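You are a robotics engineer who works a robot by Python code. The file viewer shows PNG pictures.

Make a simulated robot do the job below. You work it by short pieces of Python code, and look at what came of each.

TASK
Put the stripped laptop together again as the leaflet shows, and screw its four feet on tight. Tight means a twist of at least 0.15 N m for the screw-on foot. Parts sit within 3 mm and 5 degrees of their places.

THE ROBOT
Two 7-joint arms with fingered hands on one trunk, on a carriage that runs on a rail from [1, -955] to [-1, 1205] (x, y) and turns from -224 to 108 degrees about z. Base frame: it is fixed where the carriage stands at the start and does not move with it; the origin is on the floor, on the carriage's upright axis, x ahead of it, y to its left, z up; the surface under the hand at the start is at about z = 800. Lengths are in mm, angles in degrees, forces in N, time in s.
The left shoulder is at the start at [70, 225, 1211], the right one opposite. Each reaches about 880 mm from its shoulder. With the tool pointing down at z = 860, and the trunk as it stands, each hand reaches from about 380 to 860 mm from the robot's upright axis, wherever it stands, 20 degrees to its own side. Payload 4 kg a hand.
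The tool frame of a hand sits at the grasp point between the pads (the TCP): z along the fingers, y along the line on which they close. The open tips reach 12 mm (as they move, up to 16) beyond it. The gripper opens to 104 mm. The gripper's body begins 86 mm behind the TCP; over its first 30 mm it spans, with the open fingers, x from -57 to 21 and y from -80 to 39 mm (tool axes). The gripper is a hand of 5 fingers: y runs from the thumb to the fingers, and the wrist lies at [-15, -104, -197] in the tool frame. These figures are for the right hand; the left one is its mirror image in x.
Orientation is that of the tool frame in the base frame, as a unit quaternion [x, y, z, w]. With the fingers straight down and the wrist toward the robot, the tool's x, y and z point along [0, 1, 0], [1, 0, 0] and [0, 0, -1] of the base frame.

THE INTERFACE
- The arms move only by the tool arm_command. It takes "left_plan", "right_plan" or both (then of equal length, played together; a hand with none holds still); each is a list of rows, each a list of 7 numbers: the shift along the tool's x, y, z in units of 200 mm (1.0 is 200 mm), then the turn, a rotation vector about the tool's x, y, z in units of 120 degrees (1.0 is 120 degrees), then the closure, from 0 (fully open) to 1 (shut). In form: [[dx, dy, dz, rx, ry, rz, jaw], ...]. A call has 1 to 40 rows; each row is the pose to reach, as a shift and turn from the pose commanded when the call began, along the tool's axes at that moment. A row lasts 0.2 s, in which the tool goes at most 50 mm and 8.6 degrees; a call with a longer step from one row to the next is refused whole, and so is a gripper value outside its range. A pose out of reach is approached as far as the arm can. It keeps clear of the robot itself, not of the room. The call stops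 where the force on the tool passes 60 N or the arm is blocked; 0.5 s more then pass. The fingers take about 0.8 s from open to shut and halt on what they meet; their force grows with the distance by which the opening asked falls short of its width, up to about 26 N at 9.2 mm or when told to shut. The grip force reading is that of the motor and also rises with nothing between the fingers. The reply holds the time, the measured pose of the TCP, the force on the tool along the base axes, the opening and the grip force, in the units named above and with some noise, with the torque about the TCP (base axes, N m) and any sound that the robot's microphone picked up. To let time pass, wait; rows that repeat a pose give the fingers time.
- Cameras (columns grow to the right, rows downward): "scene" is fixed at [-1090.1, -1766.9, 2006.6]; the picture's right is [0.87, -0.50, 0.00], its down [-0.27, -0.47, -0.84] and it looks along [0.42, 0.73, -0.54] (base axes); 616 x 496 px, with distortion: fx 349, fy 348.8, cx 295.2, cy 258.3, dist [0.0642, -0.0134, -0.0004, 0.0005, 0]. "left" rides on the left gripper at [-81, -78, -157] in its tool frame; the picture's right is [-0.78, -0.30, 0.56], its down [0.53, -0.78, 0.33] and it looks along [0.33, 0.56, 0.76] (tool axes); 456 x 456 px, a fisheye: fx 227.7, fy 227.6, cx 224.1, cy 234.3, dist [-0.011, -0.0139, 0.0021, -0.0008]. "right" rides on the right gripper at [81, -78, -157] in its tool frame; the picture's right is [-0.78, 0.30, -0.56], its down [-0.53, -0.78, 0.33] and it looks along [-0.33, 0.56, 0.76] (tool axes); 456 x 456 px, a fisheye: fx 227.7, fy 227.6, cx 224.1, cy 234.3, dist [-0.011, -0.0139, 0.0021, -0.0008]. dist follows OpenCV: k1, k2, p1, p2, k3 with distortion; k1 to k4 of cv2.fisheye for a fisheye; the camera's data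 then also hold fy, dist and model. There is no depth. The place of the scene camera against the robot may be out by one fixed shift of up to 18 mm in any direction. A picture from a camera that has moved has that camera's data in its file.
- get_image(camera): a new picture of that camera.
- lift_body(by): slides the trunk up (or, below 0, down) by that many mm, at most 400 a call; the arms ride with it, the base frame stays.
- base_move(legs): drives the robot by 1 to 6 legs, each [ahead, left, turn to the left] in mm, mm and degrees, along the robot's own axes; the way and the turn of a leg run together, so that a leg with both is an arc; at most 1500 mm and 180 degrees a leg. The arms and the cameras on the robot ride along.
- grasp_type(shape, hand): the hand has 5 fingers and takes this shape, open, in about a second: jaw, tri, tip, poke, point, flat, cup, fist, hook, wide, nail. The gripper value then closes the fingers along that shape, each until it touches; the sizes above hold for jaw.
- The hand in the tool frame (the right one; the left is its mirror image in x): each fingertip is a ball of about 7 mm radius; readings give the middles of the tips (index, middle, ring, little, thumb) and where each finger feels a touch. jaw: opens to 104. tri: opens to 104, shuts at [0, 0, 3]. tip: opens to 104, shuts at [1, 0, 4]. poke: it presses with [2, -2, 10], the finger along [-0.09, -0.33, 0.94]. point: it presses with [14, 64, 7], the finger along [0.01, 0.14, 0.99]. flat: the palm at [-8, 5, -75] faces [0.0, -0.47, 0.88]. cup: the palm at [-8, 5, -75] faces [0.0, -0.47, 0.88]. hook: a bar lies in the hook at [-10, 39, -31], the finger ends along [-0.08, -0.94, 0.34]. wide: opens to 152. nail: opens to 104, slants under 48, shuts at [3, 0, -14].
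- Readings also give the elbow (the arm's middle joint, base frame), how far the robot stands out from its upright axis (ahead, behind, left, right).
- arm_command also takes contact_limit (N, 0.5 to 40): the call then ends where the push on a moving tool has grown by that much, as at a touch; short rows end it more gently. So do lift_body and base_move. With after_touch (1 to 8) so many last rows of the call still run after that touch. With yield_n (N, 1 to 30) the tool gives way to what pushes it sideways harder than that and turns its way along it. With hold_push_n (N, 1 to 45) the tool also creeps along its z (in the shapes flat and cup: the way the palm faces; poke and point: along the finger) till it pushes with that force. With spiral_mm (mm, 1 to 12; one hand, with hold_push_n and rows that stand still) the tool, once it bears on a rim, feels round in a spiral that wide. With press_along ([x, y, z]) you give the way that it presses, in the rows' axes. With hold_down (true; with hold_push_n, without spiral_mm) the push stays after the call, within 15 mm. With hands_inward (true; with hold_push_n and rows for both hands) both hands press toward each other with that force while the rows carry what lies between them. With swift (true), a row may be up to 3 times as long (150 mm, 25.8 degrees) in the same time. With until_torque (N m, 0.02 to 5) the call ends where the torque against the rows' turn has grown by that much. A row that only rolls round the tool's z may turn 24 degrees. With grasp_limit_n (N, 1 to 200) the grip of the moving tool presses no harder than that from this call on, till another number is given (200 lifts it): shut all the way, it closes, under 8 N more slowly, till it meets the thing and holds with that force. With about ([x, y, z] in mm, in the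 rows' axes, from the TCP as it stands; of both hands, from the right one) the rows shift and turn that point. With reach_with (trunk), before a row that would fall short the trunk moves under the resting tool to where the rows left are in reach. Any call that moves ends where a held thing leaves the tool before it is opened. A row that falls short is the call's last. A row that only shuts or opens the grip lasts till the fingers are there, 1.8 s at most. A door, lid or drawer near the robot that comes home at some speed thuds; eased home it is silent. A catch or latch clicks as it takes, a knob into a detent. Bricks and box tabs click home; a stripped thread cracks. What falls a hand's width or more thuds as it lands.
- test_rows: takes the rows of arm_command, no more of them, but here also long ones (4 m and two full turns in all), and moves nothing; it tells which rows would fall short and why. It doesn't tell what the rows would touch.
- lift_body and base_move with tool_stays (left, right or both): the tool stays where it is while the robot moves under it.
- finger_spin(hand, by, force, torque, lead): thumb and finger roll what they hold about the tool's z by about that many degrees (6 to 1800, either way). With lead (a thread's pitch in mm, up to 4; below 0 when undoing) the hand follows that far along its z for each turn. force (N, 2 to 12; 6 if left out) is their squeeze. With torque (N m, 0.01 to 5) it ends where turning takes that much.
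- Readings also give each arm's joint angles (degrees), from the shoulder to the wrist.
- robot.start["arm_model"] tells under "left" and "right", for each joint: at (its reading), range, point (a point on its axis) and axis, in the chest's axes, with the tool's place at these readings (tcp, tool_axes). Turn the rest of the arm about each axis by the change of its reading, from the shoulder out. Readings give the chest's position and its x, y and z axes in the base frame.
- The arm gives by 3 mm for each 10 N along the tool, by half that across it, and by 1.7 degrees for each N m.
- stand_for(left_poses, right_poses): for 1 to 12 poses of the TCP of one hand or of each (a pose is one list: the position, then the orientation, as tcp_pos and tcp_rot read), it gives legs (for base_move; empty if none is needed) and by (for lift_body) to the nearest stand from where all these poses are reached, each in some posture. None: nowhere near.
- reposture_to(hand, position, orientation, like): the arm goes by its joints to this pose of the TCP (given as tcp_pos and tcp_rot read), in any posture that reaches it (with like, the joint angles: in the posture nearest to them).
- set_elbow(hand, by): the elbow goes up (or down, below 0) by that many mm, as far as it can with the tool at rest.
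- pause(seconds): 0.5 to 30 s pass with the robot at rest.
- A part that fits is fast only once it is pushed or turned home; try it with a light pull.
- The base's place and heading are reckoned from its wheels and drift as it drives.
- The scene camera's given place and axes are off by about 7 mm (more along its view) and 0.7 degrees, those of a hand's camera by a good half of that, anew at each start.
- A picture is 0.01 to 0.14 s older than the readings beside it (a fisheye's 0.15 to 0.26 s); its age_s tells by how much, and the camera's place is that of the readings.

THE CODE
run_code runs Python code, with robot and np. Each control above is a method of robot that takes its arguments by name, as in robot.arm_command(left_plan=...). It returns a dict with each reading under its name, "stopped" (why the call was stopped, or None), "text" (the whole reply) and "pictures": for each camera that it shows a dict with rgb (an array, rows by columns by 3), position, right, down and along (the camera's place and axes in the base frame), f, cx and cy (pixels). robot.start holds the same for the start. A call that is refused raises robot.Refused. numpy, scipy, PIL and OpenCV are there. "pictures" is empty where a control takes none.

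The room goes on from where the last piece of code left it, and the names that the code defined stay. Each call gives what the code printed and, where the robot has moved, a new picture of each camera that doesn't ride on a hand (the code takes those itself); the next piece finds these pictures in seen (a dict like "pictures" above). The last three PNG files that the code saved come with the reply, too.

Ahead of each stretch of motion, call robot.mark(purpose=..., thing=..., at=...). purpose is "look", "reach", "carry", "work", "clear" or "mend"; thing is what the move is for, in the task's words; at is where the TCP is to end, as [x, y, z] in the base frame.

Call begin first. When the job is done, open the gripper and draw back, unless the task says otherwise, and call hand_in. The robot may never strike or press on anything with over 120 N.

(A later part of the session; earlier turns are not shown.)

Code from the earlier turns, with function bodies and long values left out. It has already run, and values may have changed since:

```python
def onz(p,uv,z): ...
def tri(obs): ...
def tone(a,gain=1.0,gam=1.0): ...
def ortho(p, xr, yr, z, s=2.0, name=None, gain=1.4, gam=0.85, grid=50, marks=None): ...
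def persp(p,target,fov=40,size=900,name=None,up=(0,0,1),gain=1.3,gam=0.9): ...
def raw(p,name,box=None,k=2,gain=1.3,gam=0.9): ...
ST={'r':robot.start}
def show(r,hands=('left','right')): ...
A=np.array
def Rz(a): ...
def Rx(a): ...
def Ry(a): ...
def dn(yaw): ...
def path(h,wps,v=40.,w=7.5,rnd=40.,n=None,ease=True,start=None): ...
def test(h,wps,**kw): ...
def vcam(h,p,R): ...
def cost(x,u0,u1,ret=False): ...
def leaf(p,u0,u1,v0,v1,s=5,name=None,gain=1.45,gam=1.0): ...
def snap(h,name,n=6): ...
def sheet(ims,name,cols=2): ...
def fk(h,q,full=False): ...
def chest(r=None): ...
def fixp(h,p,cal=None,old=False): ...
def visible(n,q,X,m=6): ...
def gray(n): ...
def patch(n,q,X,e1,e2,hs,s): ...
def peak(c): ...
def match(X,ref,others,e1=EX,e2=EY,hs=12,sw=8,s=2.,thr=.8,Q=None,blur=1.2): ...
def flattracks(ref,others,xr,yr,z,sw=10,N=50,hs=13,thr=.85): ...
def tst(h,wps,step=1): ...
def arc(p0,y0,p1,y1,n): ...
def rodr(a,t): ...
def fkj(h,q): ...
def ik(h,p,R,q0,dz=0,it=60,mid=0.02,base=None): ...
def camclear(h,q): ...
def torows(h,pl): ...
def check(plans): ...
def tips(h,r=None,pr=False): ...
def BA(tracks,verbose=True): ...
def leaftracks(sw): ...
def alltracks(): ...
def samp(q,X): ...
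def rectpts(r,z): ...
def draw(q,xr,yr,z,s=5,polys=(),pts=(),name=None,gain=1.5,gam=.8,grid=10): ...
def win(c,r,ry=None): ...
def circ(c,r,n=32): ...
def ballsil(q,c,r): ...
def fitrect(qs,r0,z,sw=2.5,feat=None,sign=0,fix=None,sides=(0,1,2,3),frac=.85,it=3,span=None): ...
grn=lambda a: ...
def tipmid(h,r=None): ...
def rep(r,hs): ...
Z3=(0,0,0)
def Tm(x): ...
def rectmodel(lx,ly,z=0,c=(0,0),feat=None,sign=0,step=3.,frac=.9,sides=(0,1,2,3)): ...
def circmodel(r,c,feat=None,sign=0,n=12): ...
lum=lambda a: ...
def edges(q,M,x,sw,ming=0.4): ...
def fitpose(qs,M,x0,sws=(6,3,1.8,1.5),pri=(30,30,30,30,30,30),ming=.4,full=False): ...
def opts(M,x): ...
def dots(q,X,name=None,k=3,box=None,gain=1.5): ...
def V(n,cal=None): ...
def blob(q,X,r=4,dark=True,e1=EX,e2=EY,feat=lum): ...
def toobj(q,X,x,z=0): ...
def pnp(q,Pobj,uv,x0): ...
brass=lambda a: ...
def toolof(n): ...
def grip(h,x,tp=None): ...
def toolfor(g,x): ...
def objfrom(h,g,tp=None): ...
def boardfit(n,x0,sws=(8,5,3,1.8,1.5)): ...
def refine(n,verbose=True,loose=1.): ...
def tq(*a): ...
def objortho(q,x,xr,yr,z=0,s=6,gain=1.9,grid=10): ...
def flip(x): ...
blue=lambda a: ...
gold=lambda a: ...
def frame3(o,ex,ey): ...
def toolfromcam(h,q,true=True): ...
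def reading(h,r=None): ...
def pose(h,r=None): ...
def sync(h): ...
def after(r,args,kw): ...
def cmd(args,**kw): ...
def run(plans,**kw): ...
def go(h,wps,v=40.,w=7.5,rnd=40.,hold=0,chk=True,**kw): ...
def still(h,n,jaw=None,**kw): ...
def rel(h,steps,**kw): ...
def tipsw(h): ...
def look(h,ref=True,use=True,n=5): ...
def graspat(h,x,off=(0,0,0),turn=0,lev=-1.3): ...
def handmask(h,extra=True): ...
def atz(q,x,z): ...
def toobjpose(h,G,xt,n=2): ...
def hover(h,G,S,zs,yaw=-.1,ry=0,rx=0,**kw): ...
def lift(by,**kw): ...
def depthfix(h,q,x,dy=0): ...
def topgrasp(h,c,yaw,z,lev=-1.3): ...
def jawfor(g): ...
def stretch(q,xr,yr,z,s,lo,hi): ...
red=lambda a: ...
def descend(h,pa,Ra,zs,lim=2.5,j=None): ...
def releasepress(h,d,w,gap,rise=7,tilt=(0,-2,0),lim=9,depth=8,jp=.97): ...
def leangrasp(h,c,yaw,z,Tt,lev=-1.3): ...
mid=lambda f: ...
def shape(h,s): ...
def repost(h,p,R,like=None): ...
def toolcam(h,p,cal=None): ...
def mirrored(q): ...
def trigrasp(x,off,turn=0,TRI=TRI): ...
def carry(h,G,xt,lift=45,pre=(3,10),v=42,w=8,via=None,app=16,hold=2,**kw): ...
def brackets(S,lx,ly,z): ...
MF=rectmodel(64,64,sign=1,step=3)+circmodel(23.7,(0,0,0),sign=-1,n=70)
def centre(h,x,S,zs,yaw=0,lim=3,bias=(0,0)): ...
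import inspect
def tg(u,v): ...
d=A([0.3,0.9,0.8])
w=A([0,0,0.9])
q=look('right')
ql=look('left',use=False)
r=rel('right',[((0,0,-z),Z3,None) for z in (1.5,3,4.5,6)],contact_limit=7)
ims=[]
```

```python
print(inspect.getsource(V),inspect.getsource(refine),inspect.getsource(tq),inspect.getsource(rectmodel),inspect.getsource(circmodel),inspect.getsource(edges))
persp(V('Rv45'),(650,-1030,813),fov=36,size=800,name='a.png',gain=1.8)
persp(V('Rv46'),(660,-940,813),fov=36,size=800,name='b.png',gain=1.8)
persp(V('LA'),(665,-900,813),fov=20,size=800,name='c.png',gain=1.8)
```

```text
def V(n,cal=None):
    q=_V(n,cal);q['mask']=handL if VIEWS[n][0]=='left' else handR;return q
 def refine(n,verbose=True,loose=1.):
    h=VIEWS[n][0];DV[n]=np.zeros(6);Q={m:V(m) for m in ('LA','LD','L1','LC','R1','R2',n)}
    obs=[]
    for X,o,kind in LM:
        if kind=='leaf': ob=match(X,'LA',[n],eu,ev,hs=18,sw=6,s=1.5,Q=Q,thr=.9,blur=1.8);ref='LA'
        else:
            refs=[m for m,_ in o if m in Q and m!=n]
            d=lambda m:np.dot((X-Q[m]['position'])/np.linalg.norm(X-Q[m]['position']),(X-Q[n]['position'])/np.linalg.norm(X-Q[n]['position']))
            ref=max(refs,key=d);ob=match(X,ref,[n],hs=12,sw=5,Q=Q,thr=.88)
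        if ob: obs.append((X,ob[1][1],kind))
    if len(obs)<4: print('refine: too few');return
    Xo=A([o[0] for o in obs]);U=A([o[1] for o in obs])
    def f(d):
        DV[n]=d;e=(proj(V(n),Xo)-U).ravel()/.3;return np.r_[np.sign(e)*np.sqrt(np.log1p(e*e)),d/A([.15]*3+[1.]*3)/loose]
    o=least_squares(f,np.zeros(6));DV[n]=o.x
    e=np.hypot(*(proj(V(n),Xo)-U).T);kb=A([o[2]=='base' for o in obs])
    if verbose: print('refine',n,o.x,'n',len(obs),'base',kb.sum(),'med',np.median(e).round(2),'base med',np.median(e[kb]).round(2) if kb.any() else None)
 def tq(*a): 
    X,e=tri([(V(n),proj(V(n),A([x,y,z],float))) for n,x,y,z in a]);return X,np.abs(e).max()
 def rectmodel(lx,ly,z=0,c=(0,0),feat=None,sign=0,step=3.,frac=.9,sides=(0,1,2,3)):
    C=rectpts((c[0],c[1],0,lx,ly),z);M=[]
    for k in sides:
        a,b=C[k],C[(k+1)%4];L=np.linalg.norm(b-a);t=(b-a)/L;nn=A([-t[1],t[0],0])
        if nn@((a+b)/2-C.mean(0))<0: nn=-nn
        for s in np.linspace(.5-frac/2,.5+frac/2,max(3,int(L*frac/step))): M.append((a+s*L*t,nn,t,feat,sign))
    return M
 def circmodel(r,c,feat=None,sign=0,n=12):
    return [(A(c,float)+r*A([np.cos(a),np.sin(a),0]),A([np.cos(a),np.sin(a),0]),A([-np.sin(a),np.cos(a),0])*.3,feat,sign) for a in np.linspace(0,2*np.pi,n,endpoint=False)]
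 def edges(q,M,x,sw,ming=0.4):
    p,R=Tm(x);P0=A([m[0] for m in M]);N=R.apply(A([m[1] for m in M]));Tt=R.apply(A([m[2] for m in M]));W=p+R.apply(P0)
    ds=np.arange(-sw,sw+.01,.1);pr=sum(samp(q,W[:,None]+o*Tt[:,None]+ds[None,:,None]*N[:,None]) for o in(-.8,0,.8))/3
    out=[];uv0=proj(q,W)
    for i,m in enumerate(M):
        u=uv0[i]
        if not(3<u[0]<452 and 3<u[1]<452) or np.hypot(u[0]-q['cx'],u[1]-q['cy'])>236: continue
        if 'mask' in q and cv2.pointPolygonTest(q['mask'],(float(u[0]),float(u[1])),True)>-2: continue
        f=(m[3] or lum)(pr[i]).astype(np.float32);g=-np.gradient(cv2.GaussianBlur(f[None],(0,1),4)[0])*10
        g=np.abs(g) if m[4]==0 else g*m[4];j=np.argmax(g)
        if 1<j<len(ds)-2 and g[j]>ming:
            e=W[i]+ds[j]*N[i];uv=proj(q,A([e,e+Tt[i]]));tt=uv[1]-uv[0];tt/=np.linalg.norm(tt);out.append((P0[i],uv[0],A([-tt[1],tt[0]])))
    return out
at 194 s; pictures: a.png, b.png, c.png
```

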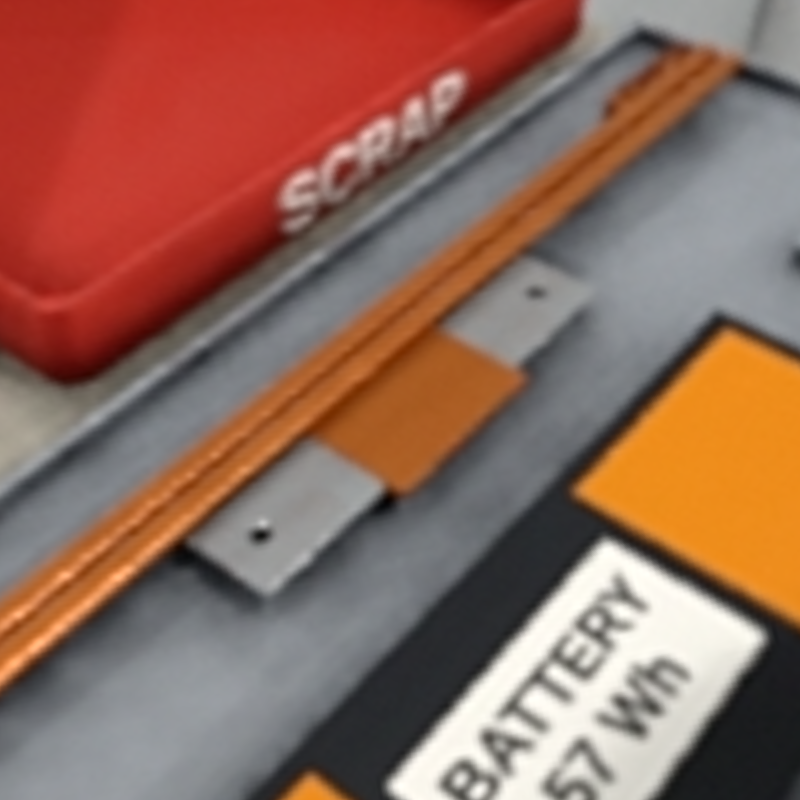

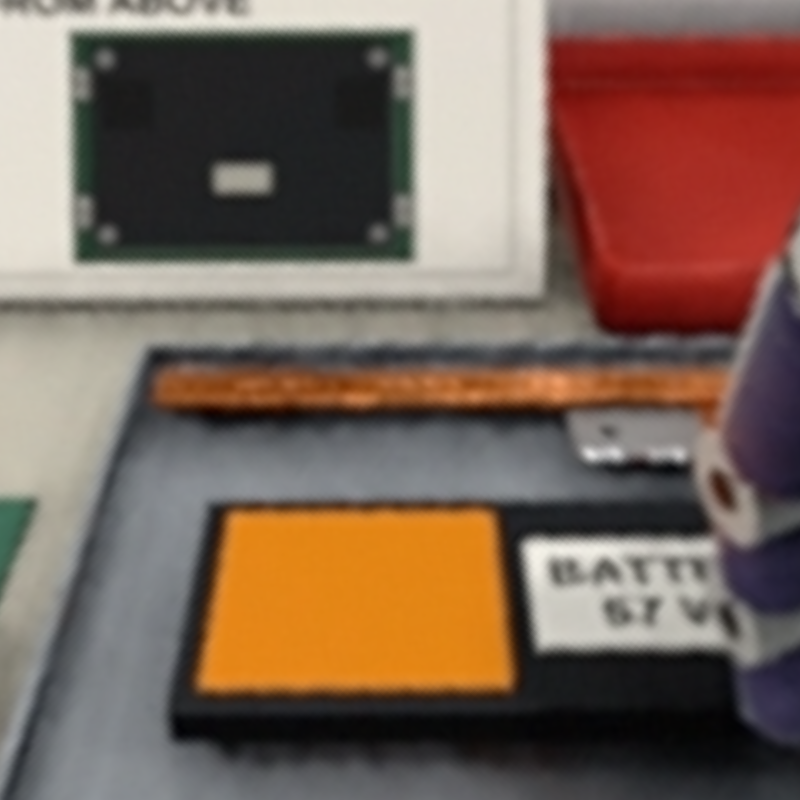

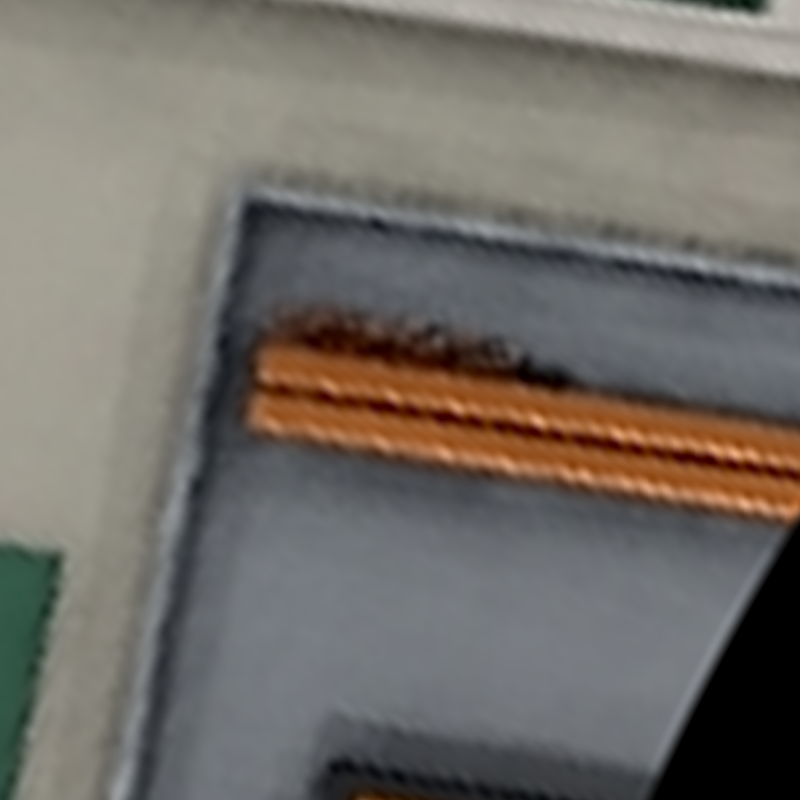

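```python
p,R=pose('right')
robot.mark(purpose='reach',thing='heat pipe',at=[649,-1033,818])
r=go('right',[(p+[0,-6,40],dn(84),0.8),(A([640,-980,885.]),dn(6),0.52),(A([649,-1033,846.]),dn(0),0.52)],v=45,w=8.3,rnd=40,hold=2)
q=look('right');q58=q
draw(q,(605,695),(-1100,-965),813,s=9,gain=1.8,name='a.png')
raw(q,'b.png')
```

```text
! tracked [  649. -1033.   846.] read [  644.9 -1035.5   845.5]
t 197.3 stopped: None 
  right [  644.9 -1035.5   845.5] yaw/ry/rx [ 0.2  0.1 -0.4] F [-0.4, -0.7, -1.3] T [0.02, 0.03, -0.03] gap 49.7 gf 0.0 J [62, 57, -76, 78, 59, -43, 29]
    right_mean force [-0.19, -0.25, -0.25]
   jaw 0.520 index [ 8.7 31.5  4.2] thumb [  0.1 -33.1   2.6]
refine Rv58 [0.12 0.   0.02 0.78 1.32 0.3 ] n 17 base 0 med 0.31 base med None
  view Rv58 tool by camera [  644.03 -1037.03   847.01] minus tracked [-4.97 -4.03  1.01] [-0.45  0.23 -0.08]
at 197 s; pictures: scene, a.png, b.png
```

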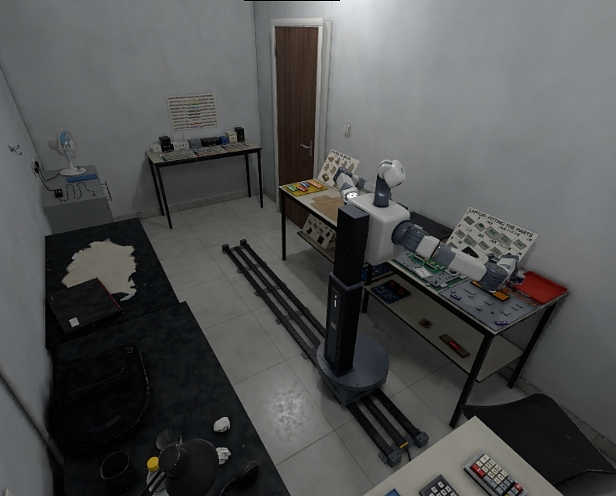

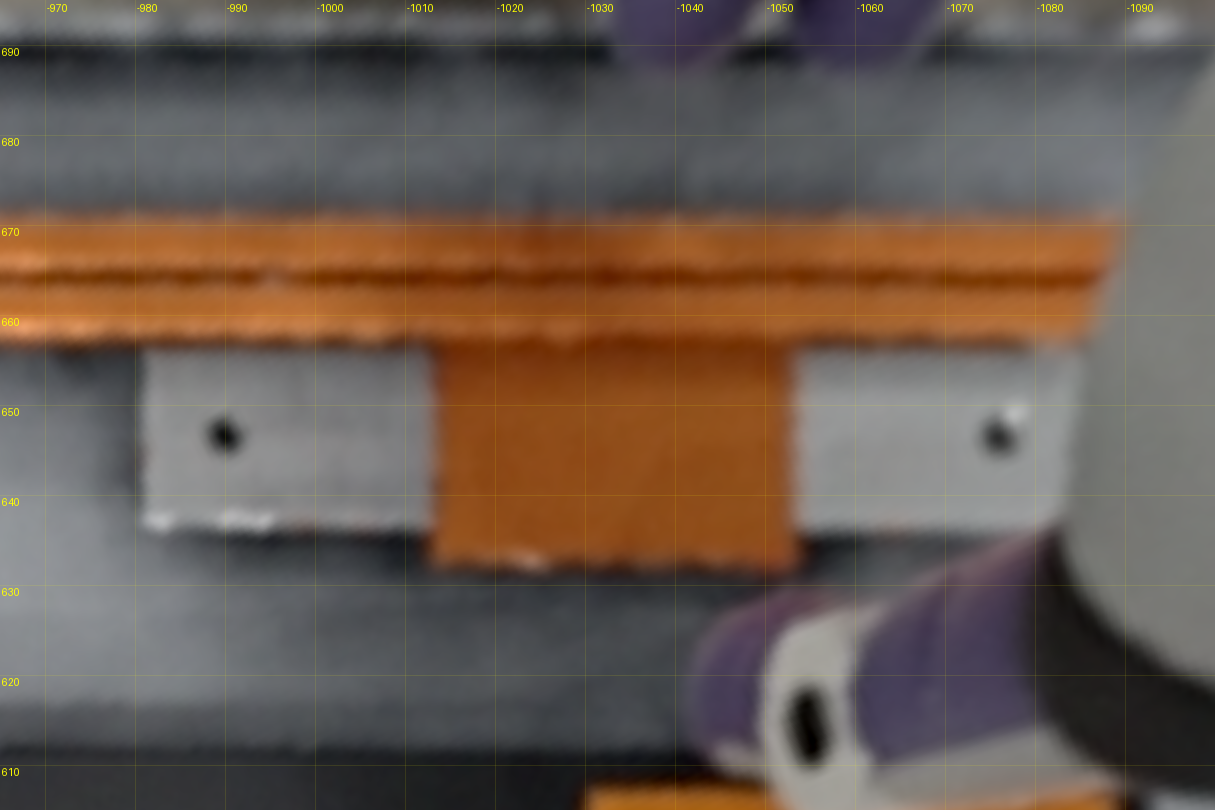

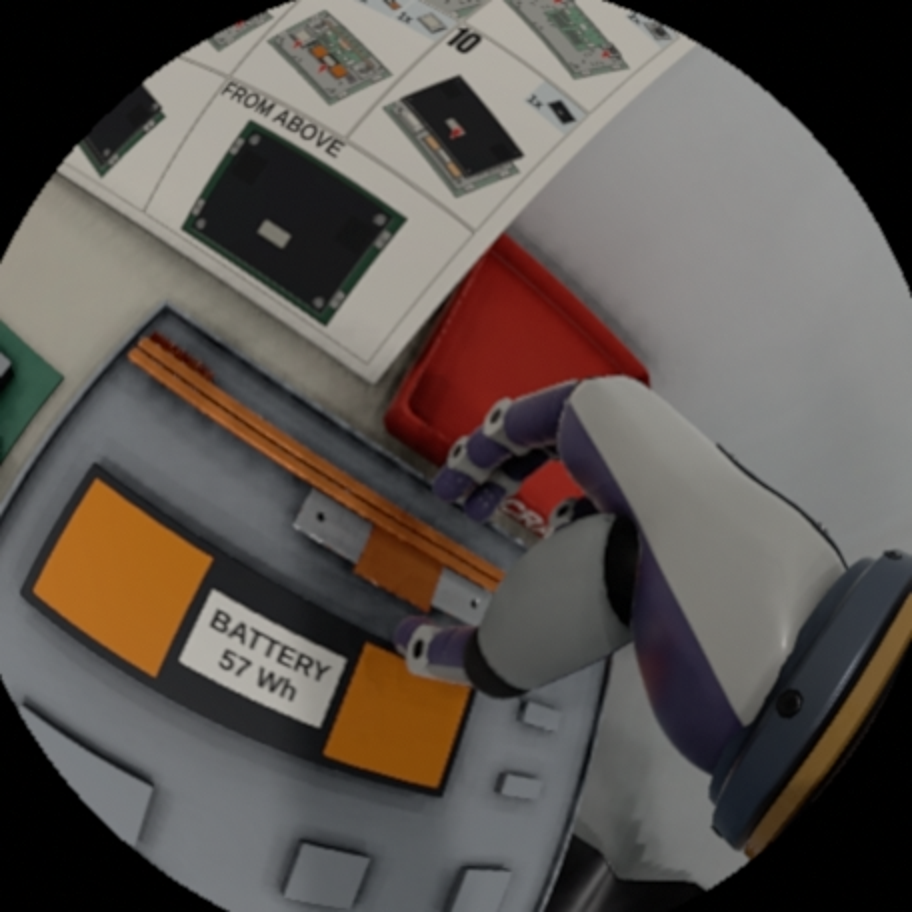

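```python
ims=[]
for n in ['Rv58','Rv46','Rv47','LA','Rv32','Rv34']:
    qq=V(n);print(n,qq['position'])
    ims.append(draw(qq,(625,690),(-1010,-865),816,s=5.5,gain=1.8))
sheet(ims,'a.png',cols=2)
```

```text
Rv58 [ 575.25 -957.73  992.91]
Rv46 [ 401.47 -938.51  979.83]
Rv47 [ 405.58 -942.07  955.32]
LA [ 583.91 -913.62 1137.25]
Rv32 [ 366.37 -941.42  993.24]
Rv34 [ 360.32 -937.58  962.89]
at 197 s; pictures: a.png
```

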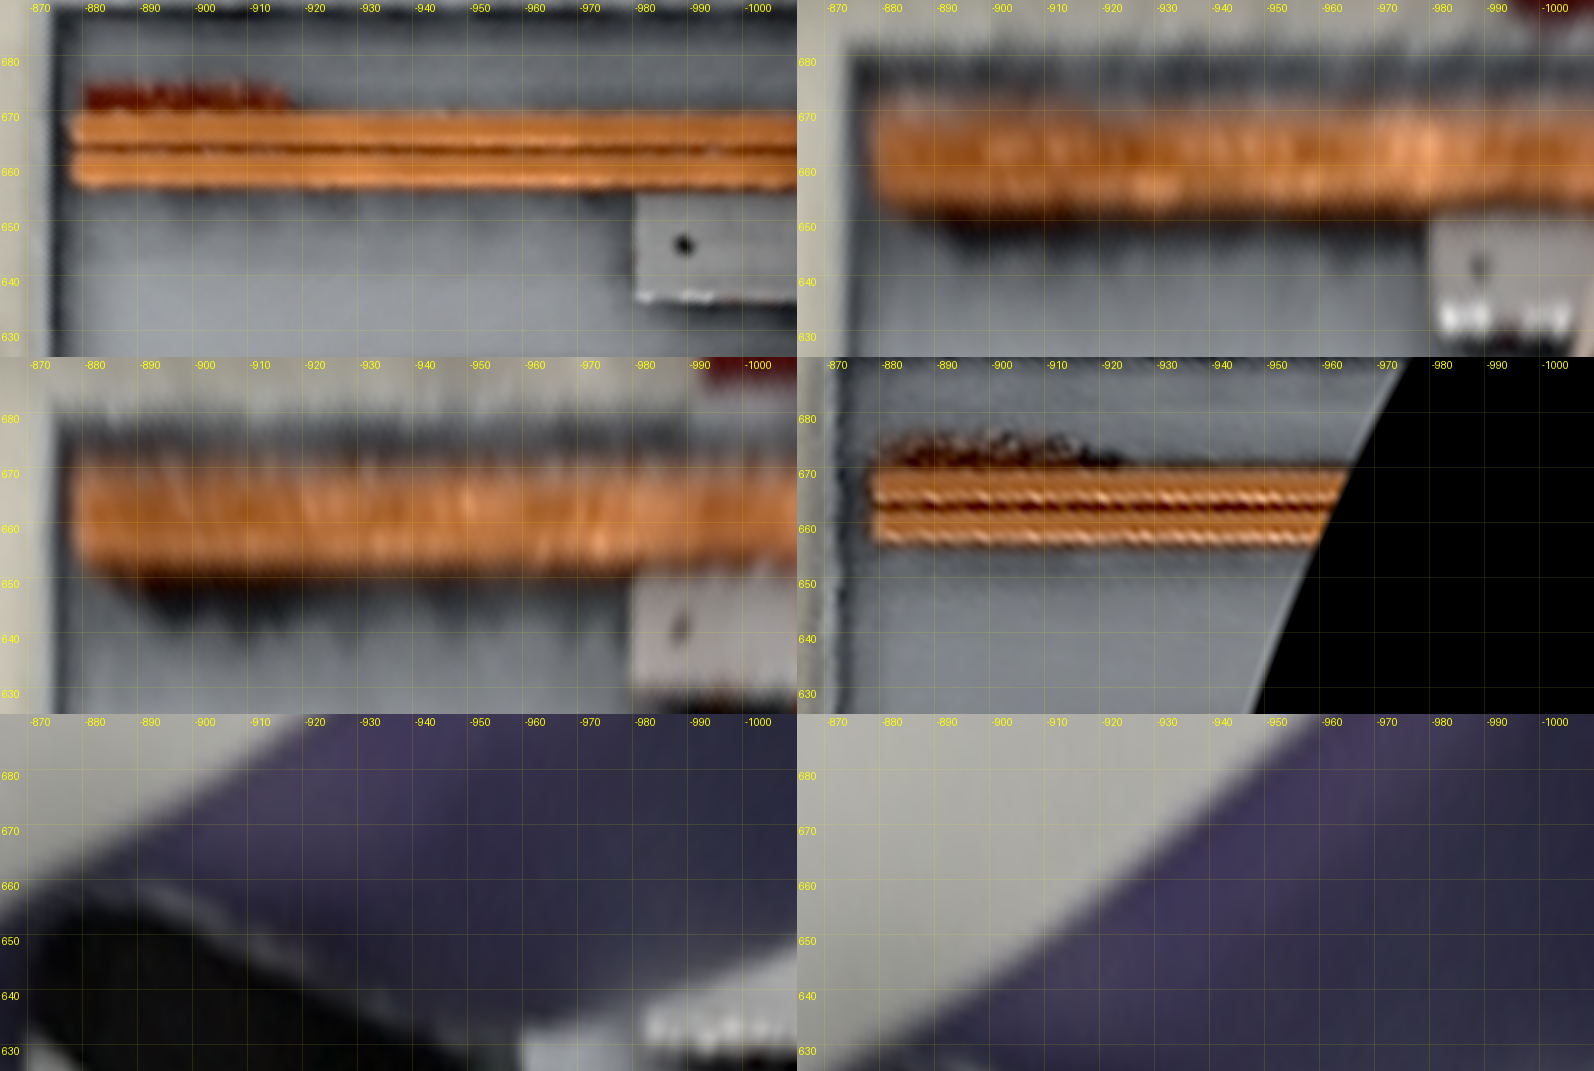

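```python
cop=lambda p:(p[...,0]-p[...,2])*0.6
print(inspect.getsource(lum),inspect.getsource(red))
# model: origin midway between the holes on the tabs' top
MH=circmodel(1.9,(0,43.1,0),lum,-1,12)+circmodel(1.9,(0,-43.1,0),lum,-1,12)
for yy in np.arange(-150,150.1,6):
    if abs(yy)>22: MH.append((A([10.0,yy,1.5]),A([-1.,0,0]),A([0,1.,0]),cop,1))
    MH.append((A([22.5,yy,4.0]),A([1.,0,0]),A([0,1.,0]),cop,1))
for xx in np.arange(-8,8.1,1.5):
    for s_ in (1,-1): MH.append((A([xx,20*s_,0]),A([0,s_,0.]),A([1.,0,0]),cop,1))
for yy in np.arange(-17,17.1,2.5): MH.append((A([-13.8,yy,-1.5]),A([-1.,0,0]),A([0,1.,0]),cop,1))
xh=fitpose([q],MH,[646.8,-1033.2,812.35,0,0,0],sws=(2,1.5,1.2),pri=(30,30,.5,30,.3,30))
Rg=Ry(-4)*dn(xh[3]);mid=A([xh[0]+4.9,xh[1],814.9])
pg=mid-Rg.apply([0.3,-0.5,3.4]);print(pg)
r=run({'right':[(pg+[0.8,0,d],Rg,j) for d,j in ((22,.56),(15,.61),(11,.61),(11,.61))]})
q=look('right');xh2=fitpose([q],MH,xh,sws=(3,1.5,1.2),pri=(30,30,.5,30,.3,30))
print(tipsw('right'))
draw(q,(605,695),(-1100,-965),813,s=7,gain=1.8,name='a.png')
```

```text
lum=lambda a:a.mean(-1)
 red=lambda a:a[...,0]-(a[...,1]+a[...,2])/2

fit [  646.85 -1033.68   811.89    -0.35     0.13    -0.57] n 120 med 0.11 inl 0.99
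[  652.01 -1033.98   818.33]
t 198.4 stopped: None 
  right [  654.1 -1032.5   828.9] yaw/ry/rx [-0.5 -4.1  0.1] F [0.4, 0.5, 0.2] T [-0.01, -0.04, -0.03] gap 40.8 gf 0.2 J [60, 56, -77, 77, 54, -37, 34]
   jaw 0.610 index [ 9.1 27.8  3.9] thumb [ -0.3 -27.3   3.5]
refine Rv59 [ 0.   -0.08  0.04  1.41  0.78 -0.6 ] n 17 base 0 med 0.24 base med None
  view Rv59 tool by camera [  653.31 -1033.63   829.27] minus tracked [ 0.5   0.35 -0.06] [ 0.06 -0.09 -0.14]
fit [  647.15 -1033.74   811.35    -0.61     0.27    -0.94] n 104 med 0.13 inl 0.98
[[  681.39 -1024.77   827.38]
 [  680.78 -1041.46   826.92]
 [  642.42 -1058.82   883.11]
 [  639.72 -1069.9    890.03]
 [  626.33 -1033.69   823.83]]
at 198 s; pictures: scene, a.png
```

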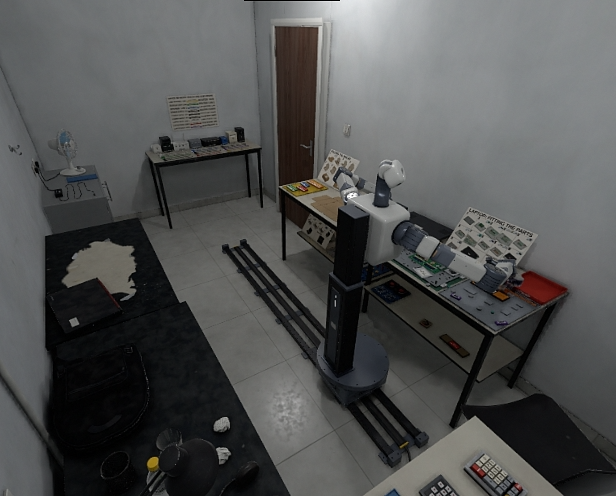

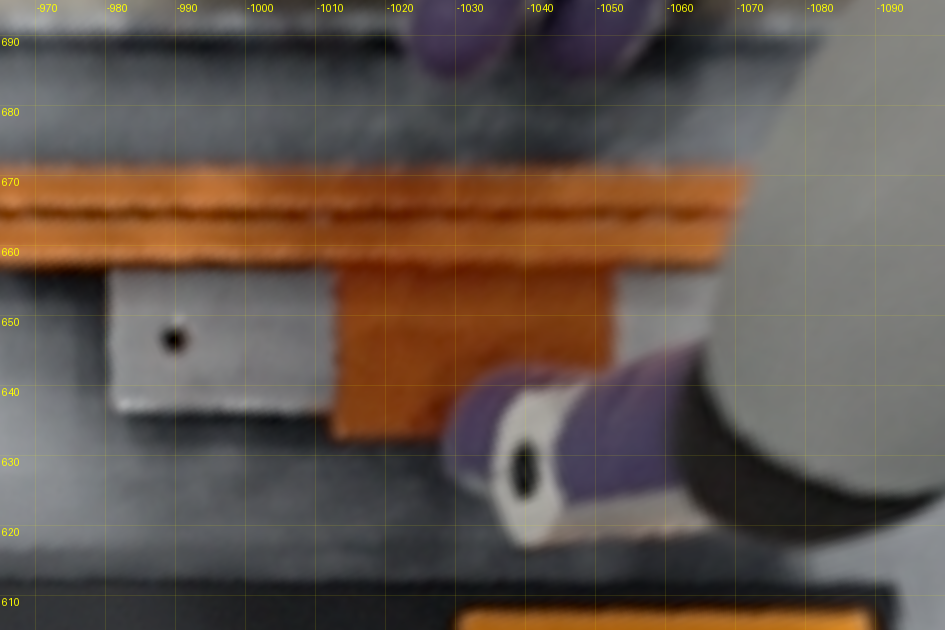

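```python
r=rel('right',[((x,0,-z),Z3,None) for x,z in ((-1.5,2),(-2,5),(-2,8),(-2,10),(-2,11),(-2,11))],contact_limit=3)
if not r['stopped']:
    r=still('right',3,1.0,grasp_limit_n=10)
q=look('right');xh2=fitpose([q],MH,xh,sws=(3,1.5,1.2),pri=(30,30,.5,30,.3,30))
print(tipsw('right'));G=grip('right',xh2,q['tool']);print(G[0],G[1].as_euler('zyx',degrees=True))
draw(q,(605,695),(-1100,-965),813,s=7,gain=1.8,name='a.png')
```

```text
t 199.7 stopped: None 
  right [  651.  -1031.2   818.2] yaw/ry/rx [-0.5 -4.   0.2] F [0.1, 0.1, 2.2] T [-0.02, 0.04, -0.03] gap 41.2 gf 0.2 J [59, 56, -77, 76, 53, -36, 34]
    right_touch [None, None, None, None, [4.0, -30.9, 11.6]]
   jaw 0.610 index [ 9.1 27.8  3.9] thumb [  0.7 -28.    3.1]
t 201.0 stopped: None 
  right [  650.9 -1030.9   818.1] yaw/ry/rx [-0.5 -4.   0.2] F [-0.2, 0.2, 1.1] T [0.0, 0.09, -0.04] gap 33.0 gf 9.9 J [59, 56, -77, 76, 53, -36, 34]
    right_mean force [-0.19, -0.03, 1.94]
    right_touch [[8.8, 17.2, 3.3], [-8.5, 17.3, 3.4], None, None, [1.0, -20.9, 5.0]]
   jaw 1.000 index [ 9.7 22.4  4.4] thumb [  0.1 -24.4   3.2]
refine Rv60 [ 0.14 -0.03 -0.05  1.58  1.1   1.03] n 15 base 0 med 0.25 base med None
  view Rv60 tool by camera [  650.24 -1032.87   818.2 ] minus tracked [-1.07  0.76 -0.08] [ 0.06  0.2  -0.1 ]
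fit [  646.15 -1033.65   811.41    -1.92     0.31    -0.93] n 101 med 0.15 inl 0.96
[[  672.99 -1023.4    815.35]
 [  672.47 -1040.7    815.79]
 [  639.14 -1057.6    877.23]
 [  638.65 -1069.31   882.69]
 [  626.12 -1032.51   813.35]]
[-0.84 -4.53  6.49] [ -91.33    1.07 -175.81]
at 201 s; pictures: scene, a.png
```

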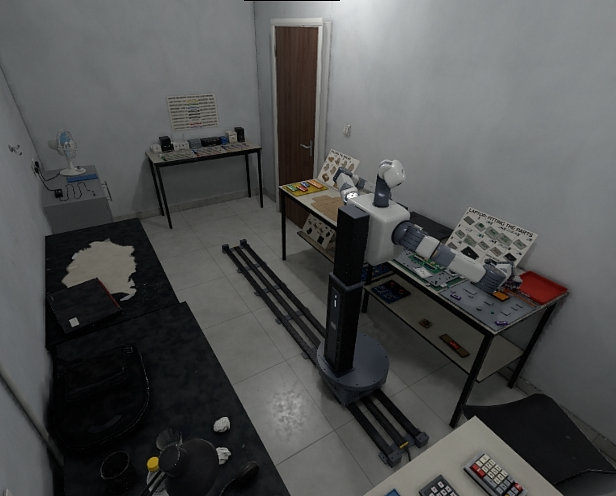

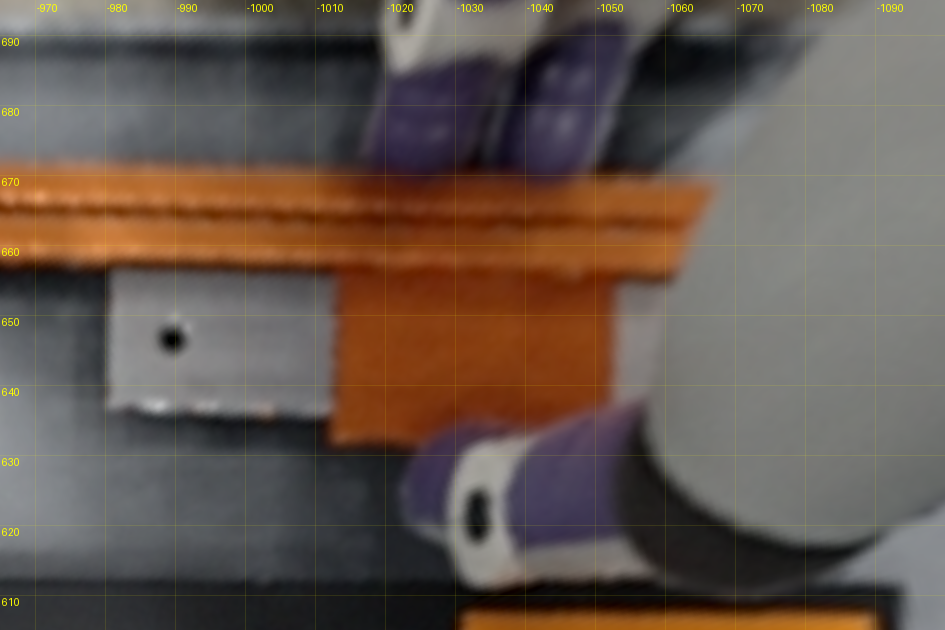

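```python
robot.mark(purpose='carry',thing='heat pipe',at=[567,-637,828])
r=rel('right',[((0,0,z),Z3,None) for z in (3,9,18,28,34)])
q=look('right');xh3=fitpose([q],MH,objfrom('right',G),sws=(5,3,1.5,1.2),pri=(30,30,1,30,3,30))
G=grip('right',xh3,q['tool']);print(G[0],G[1].as_euler('zyx',degrees=True))
raw(q,'a.png')
```

```text
t 202.4 stopped: None 
  right [  652.8 -1031.1   850.7] yaw/ry/rx [-0.5 -4.1  0.1] F [0.2, 0.1, -0.4] T [0.01, -0.02, 0.0] gap 24.2 gf 10.4 J [61, 58, -76, 80, 55, -40, 34]
    right_touch [[9.1, 12.4, 3.8], [-8.6, 12.8, 4.0], None, None, [-4.1, -23.1, 11.1]]
   jaw 1.000 index [ 8.8 16.5  4. ] thumb [ -0.7 -21.2   3. ]
refine Rv61 [ 0.27 -0.11  0.11  0.52  2.62  2.04] n 21 base 0 med 0.3 base med None
  view Rv61 tool by camera [  650.46 -1032.36   849.38] minus tracked [ 0.22  0.51 -2.82] [-0.09  0.02  0.02]
fit [  651.46 -1031.72   841.67     0.7      6.65    -2.1 ] n 72 med 0.24 inl 0.85
[0.64 0.47 7.76] [ -88.99    2.21 -169.48]
at 202 s; pictures: scene, a.png
```

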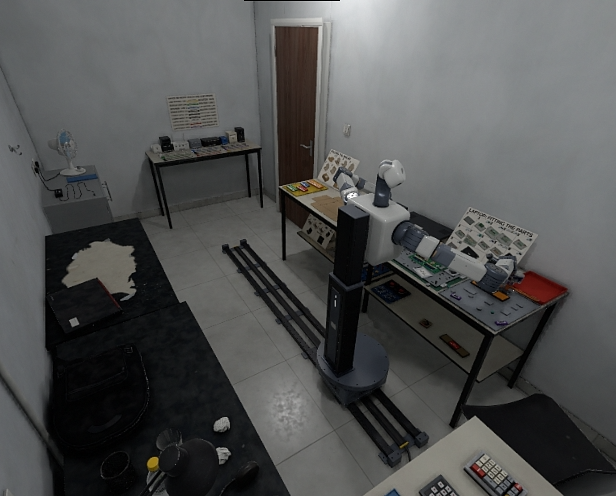

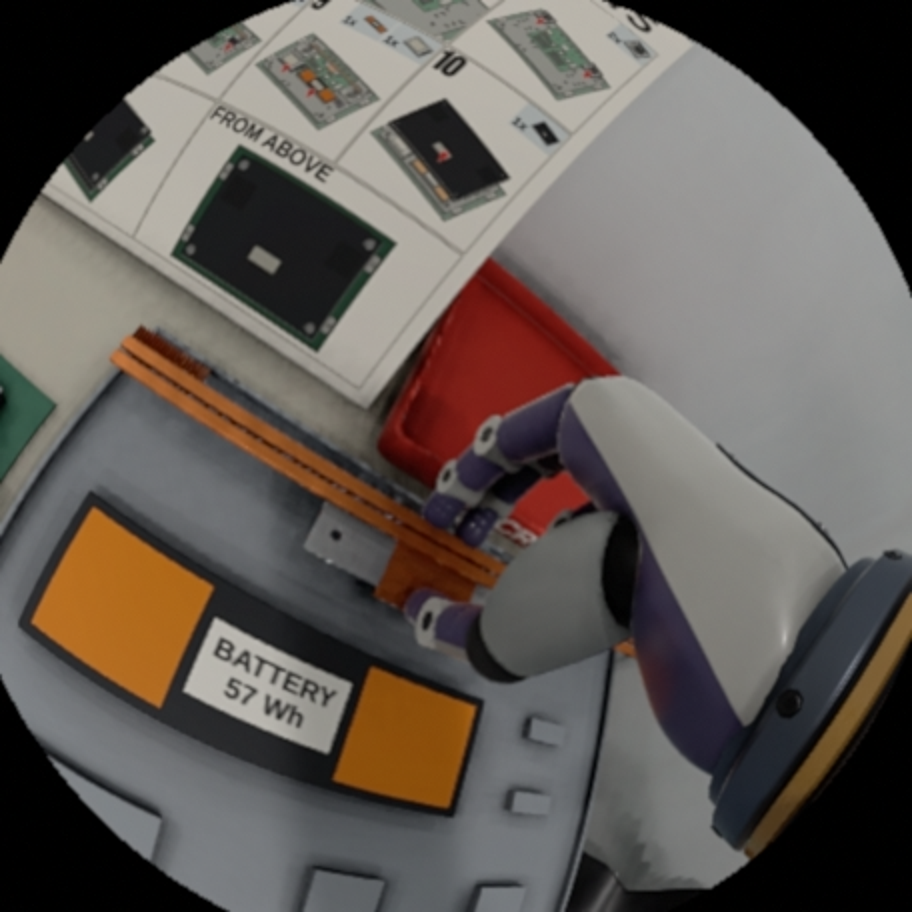

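```python
x0=A([643.0,-1033.3,838.5,-1.5,-9,-1])
xh3=fitpose([q],MH,x0,sws=(4,3,1.5,1.2),pri=(30,30,3,30,5,30))
G1=grip('right',xh3,q['tool']);print(G1[0],G1[1].as_euler('zyx',degrees=True))
r=robot.pause(seconds=0.8);ST['r']=r
print(r['right_finger_gap'],r['right_touch'],r['right_fingertips'],r['right_wrist_force'])
q2=look('right');xh4=fitpose([q2],MH,xh3,sws=(3,1.5,1.2),pri=(30,30,3,30,5,30))
G2=grip('right',xh4,q2['tool']);print(G2[0],G2[1].as_euler('zyx',degrees=True))
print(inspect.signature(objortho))
p_,R_=Tm(xh4);pts=[p_+R_.apply(m[0]) for m in MH]
draw(q2,(610,690),(-1090,-870),840,s=6,gain=1.8,pts=pts,name='a.png')
```

```text
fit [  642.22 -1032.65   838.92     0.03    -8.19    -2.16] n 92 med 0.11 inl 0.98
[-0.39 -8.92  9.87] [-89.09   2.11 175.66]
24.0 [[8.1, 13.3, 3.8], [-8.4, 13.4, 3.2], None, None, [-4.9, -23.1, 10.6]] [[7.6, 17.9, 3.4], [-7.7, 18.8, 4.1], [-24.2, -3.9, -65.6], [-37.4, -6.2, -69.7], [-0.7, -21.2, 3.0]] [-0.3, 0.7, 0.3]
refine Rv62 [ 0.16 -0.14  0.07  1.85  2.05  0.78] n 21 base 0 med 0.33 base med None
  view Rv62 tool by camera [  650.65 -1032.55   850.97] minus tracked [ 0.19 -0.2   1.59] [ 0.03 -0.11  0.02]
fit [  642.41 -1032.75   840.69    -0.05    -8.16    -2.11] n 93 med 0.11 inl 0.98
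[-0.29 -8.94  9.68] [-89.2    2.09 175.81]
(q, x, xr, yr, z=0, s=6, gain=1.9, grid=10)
at 203 s; pictures: scene, a.png
```

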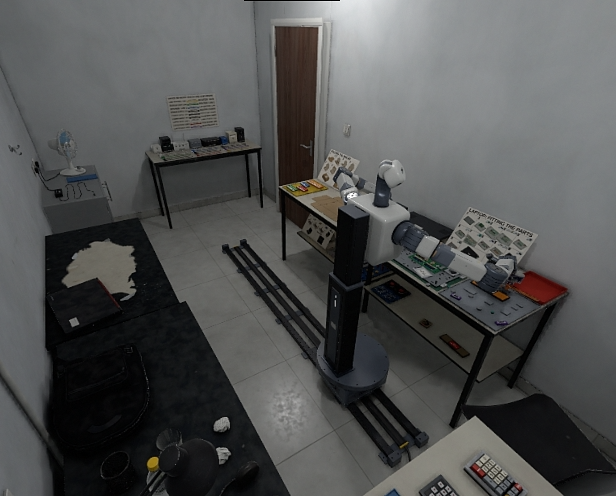

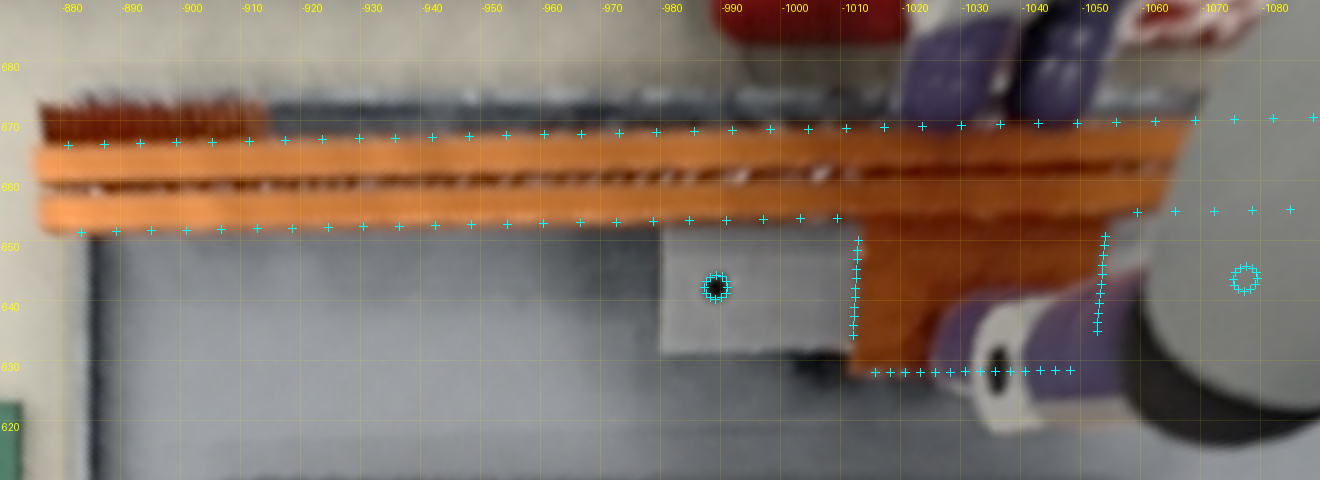

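```python
G=G2
xt=[563.1,-637.8,836,-0.13,0,-0.7]
pT,RT=toolfor(G,xt);print(pT)
robot.mark(purpose='carry',thing='heat pipe',at=[float(pT[0]),float(pT[1]),831.])
r=carry('right',G,xt,lift=28,pre=(3,),v=36,w=6,app=14)
q=look('right');ql=look('left',use=False)
xa=fitpose([q],MH,objfrom('right',G),sws=(4,3,1.5,1.2),pri=(30,30,1,30,2,30));Gn=grip('right',xa,q['tool']);print(Gn[0],Gn[1].as_euler('zyx',degrees=True))
xb=fitpose([q,ql],MH,xa,sws=(2,1.5,1.2),pri=(30,30,1,30,2,30))
p_,R_=Tm(xa);pts=[p_+R_.apply(m[0]) for m in MH[::2]]
sheet([draw(qq,(535,605),(-800,-475),xa[2],s=5,gain=1.8,pts=pts) for qq in (q,ql)],'a.png',cols=1)
```

```text
[ 572.72 -637.89  845.01]
   ! tracked [ 572.72 -637.89  845.01] read [ 572.4 -635.8  848.3]
t 206.9 stopped: None 
  right [ 572.4 -635.8  848.3] yaw/ry/rx [-0.7  4.1  1.7] F [-0.1, 0.2, -0.2] T [0.02, 0.0, 0.01] gap 24.2 gf 9.9 J [63, 18, -82, 91, 33, -78, 75]
    right_mean force [0.1, -0.17, -1.09]
    right_touch [[7.5, 12.6, 3.3], [-8.7, 12.6, 5.0], None, None, [-5.2, -22.6, 10.9]]
   jaw 1.000 index [ 7.6 17.9  3.4] thumb [ -0.7 -21.2   3. ]
refine Rv63 [-0.   -0.06 -0.01  1.47 -0.7   0.08] n 45 base 9 med 0.28 base med 0.29
  view Rv63 tool by camera [ 572.92 -636.25  848.63] minus tracked [0.2  1.63 3.62] [ 0.3  -0.05  0.17]
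refine Lv64 [ 0.09  0.03  0.06 -0.09  1.86  0.63] n 27 base 8 med 0.13 base med 0.12
  view Lv64 tool by camera [ 503.31 -317.43  901.58] minus tracked [3.31 2.57 1.58] [ 0.15 -0.03 -0.23]
fit [ 563.36 -635.94  839.68   -0.29    0.21    0.48] n 93 med 0.13 inl 0.98
[-0.08 -8.89  9.62] [-89.54   1.21 176.08]
fit [ 563.4  -636.11  839.44   -0.65    1.36   -0.26] n 214 med 0.12 inl 0.98
at 207 s; pictures: scene, a.png
```

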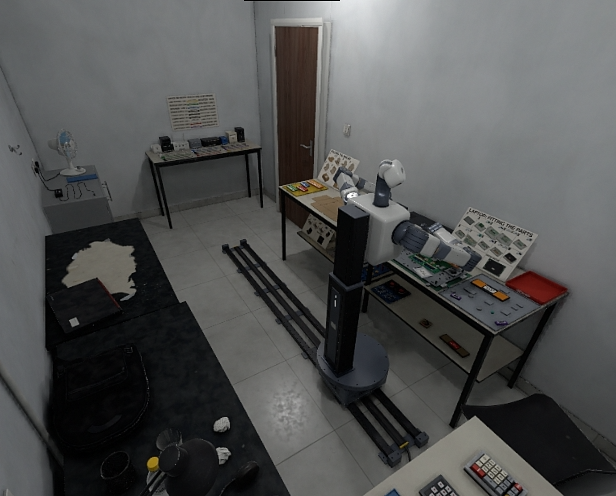

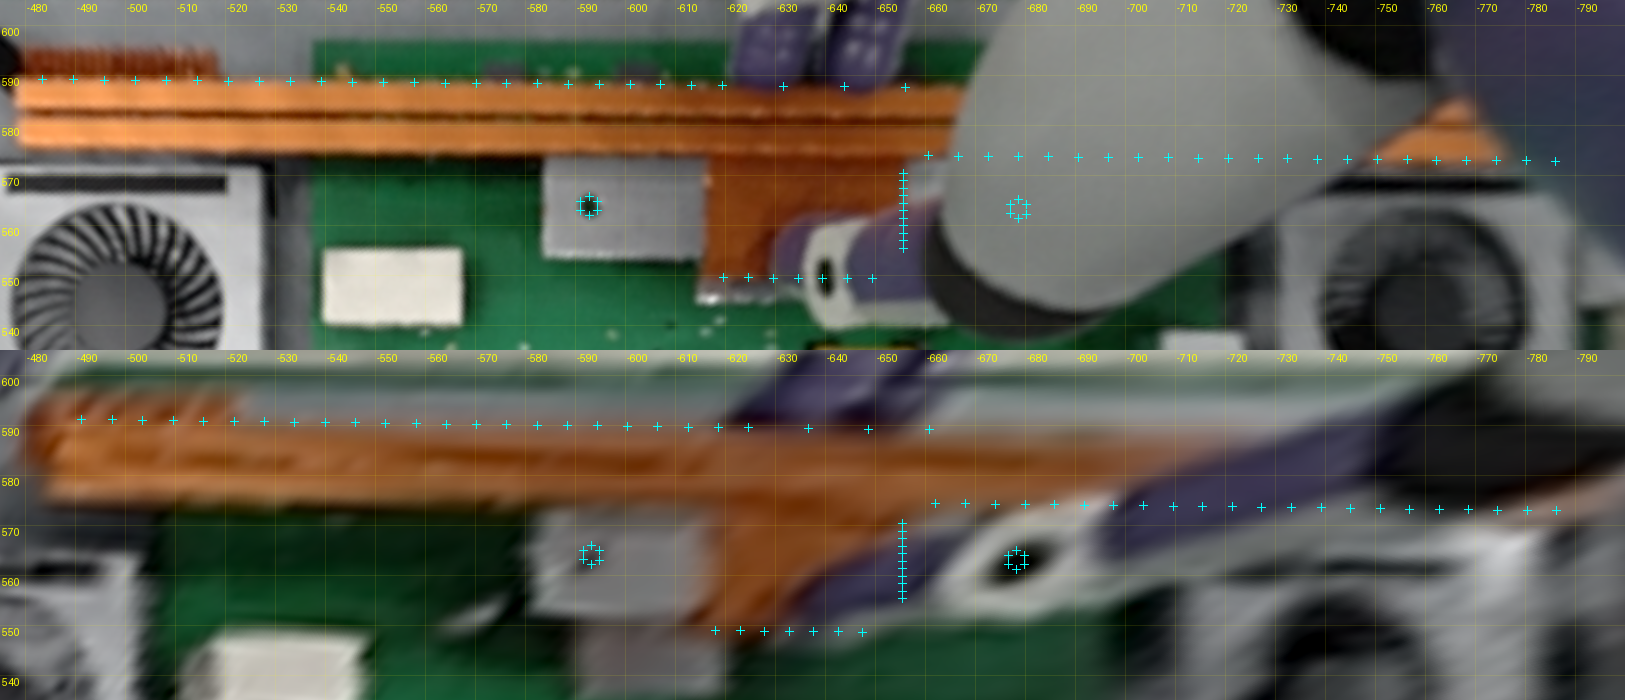

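```python
def nudge(h,x,xt,n=3,hold=1,**kw):
    """move the held thing from pose x to pose xt, relatively"""
    p,R=pose(h);po,Ro=Tm(x);pt,Rt=Tm(xt);dR=Rt*Ro.inv();p1=pt+dR.apply(p-po)
    w=np.degrees(dR.as_rotvec());d=p1-p
    st=[(A([d[0]*min(1,2*k/n),d[1]*min(1,2*k/n),d[2]*k/n]),w*min(1,2*k/n),None) for k in range(1,n+1)]
    return rel(h,st+[st[-1]]*hold,**kw)
xm=(xa*2+xb)/3
r=nudge('right',xm,[563.1,-637.8,830.5,-0.25,0,-0.7],n=3,hold=2,contact_limit=2)
q=look('right');ql=look('left',use=False)
xa=fitpose([q],MH,objfrom('right',Gn),sws=(4,3,1.5,1.2),pri=(30,30,1,30,2,30))
xb=fitpose([q,ql],MH,xa,sws=(2,1.5,1.2),pri=(30,30,1,30,2,30))
pins=[A([563.2,-594.6,826]),A([563.0,-681,826])]
sheet([draw(qq,(540,590),(-640,-560),xa[2],s=10,gain=1.8,pts=pins) for qq in (q,ql)]+[persp(ql,(563,-600,826),fov=12,size=800,gain=1.8).crop((0,150,800,650)),persp(q,(563,-594,826),fov=16,size=800,gain=1.8).crop((0,150,800,650))],'a.png',cols=2)
```

```text
t 208.1 stopped: None 
  right [ 572.3 -636.5  837. ] yaw/ry/rx [-0.7  3.5  0.7] F [0.9, -0.4, -0.7] T [-0.05, 0.02, -0.03] gap 24.2 gf 9.9 J [62, 18, -83, 91, 31, -78, 75]
    right_mean force [-0.27, 0.12, -0.78]
    right_touch [[7.9, 13.1, 3.8], [-8.6, 12.9, 4.2], None, None, [-5.1, -24.0, 11.4]]
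   jaw 1.000 index [ 7.6 17.9  3.4] thumb [ -0.7 -21.2   3. ]
refine Rv65 [ 0.02 -0.02 -0.05  1.07  0.51  0.33] n 45 base 8 med 0.28 base med 0.34
  view Rv65 tool by camera [ 572.59 -637.96  837.53] minus tracked [ 0.04 -0.08 -2.11] [ 0.04 -0.01 -0.2 ]
refine Lv66 [0.09 0.05 0.06 0.05 1.87 0.49] n 34 base 11 med 0.15 base med 0.17
  view Lv66 tool by camera [ 503.23 -317.22  901.5 ] minus tracked [3.23 2.78 1.5 ] [ 0.14 -0.03 -0.21]
fit [ 562.96 -637.66  828.78   -0.1    -0.73    0.13] n 91 med 0.13 inl 0.98
fit [ 563.01 -637.7   828.66   -0.2    -1.58   -0.22] n 209 med 0.12 inl 0.99
at 208 s; pictures: scene, a.png
```

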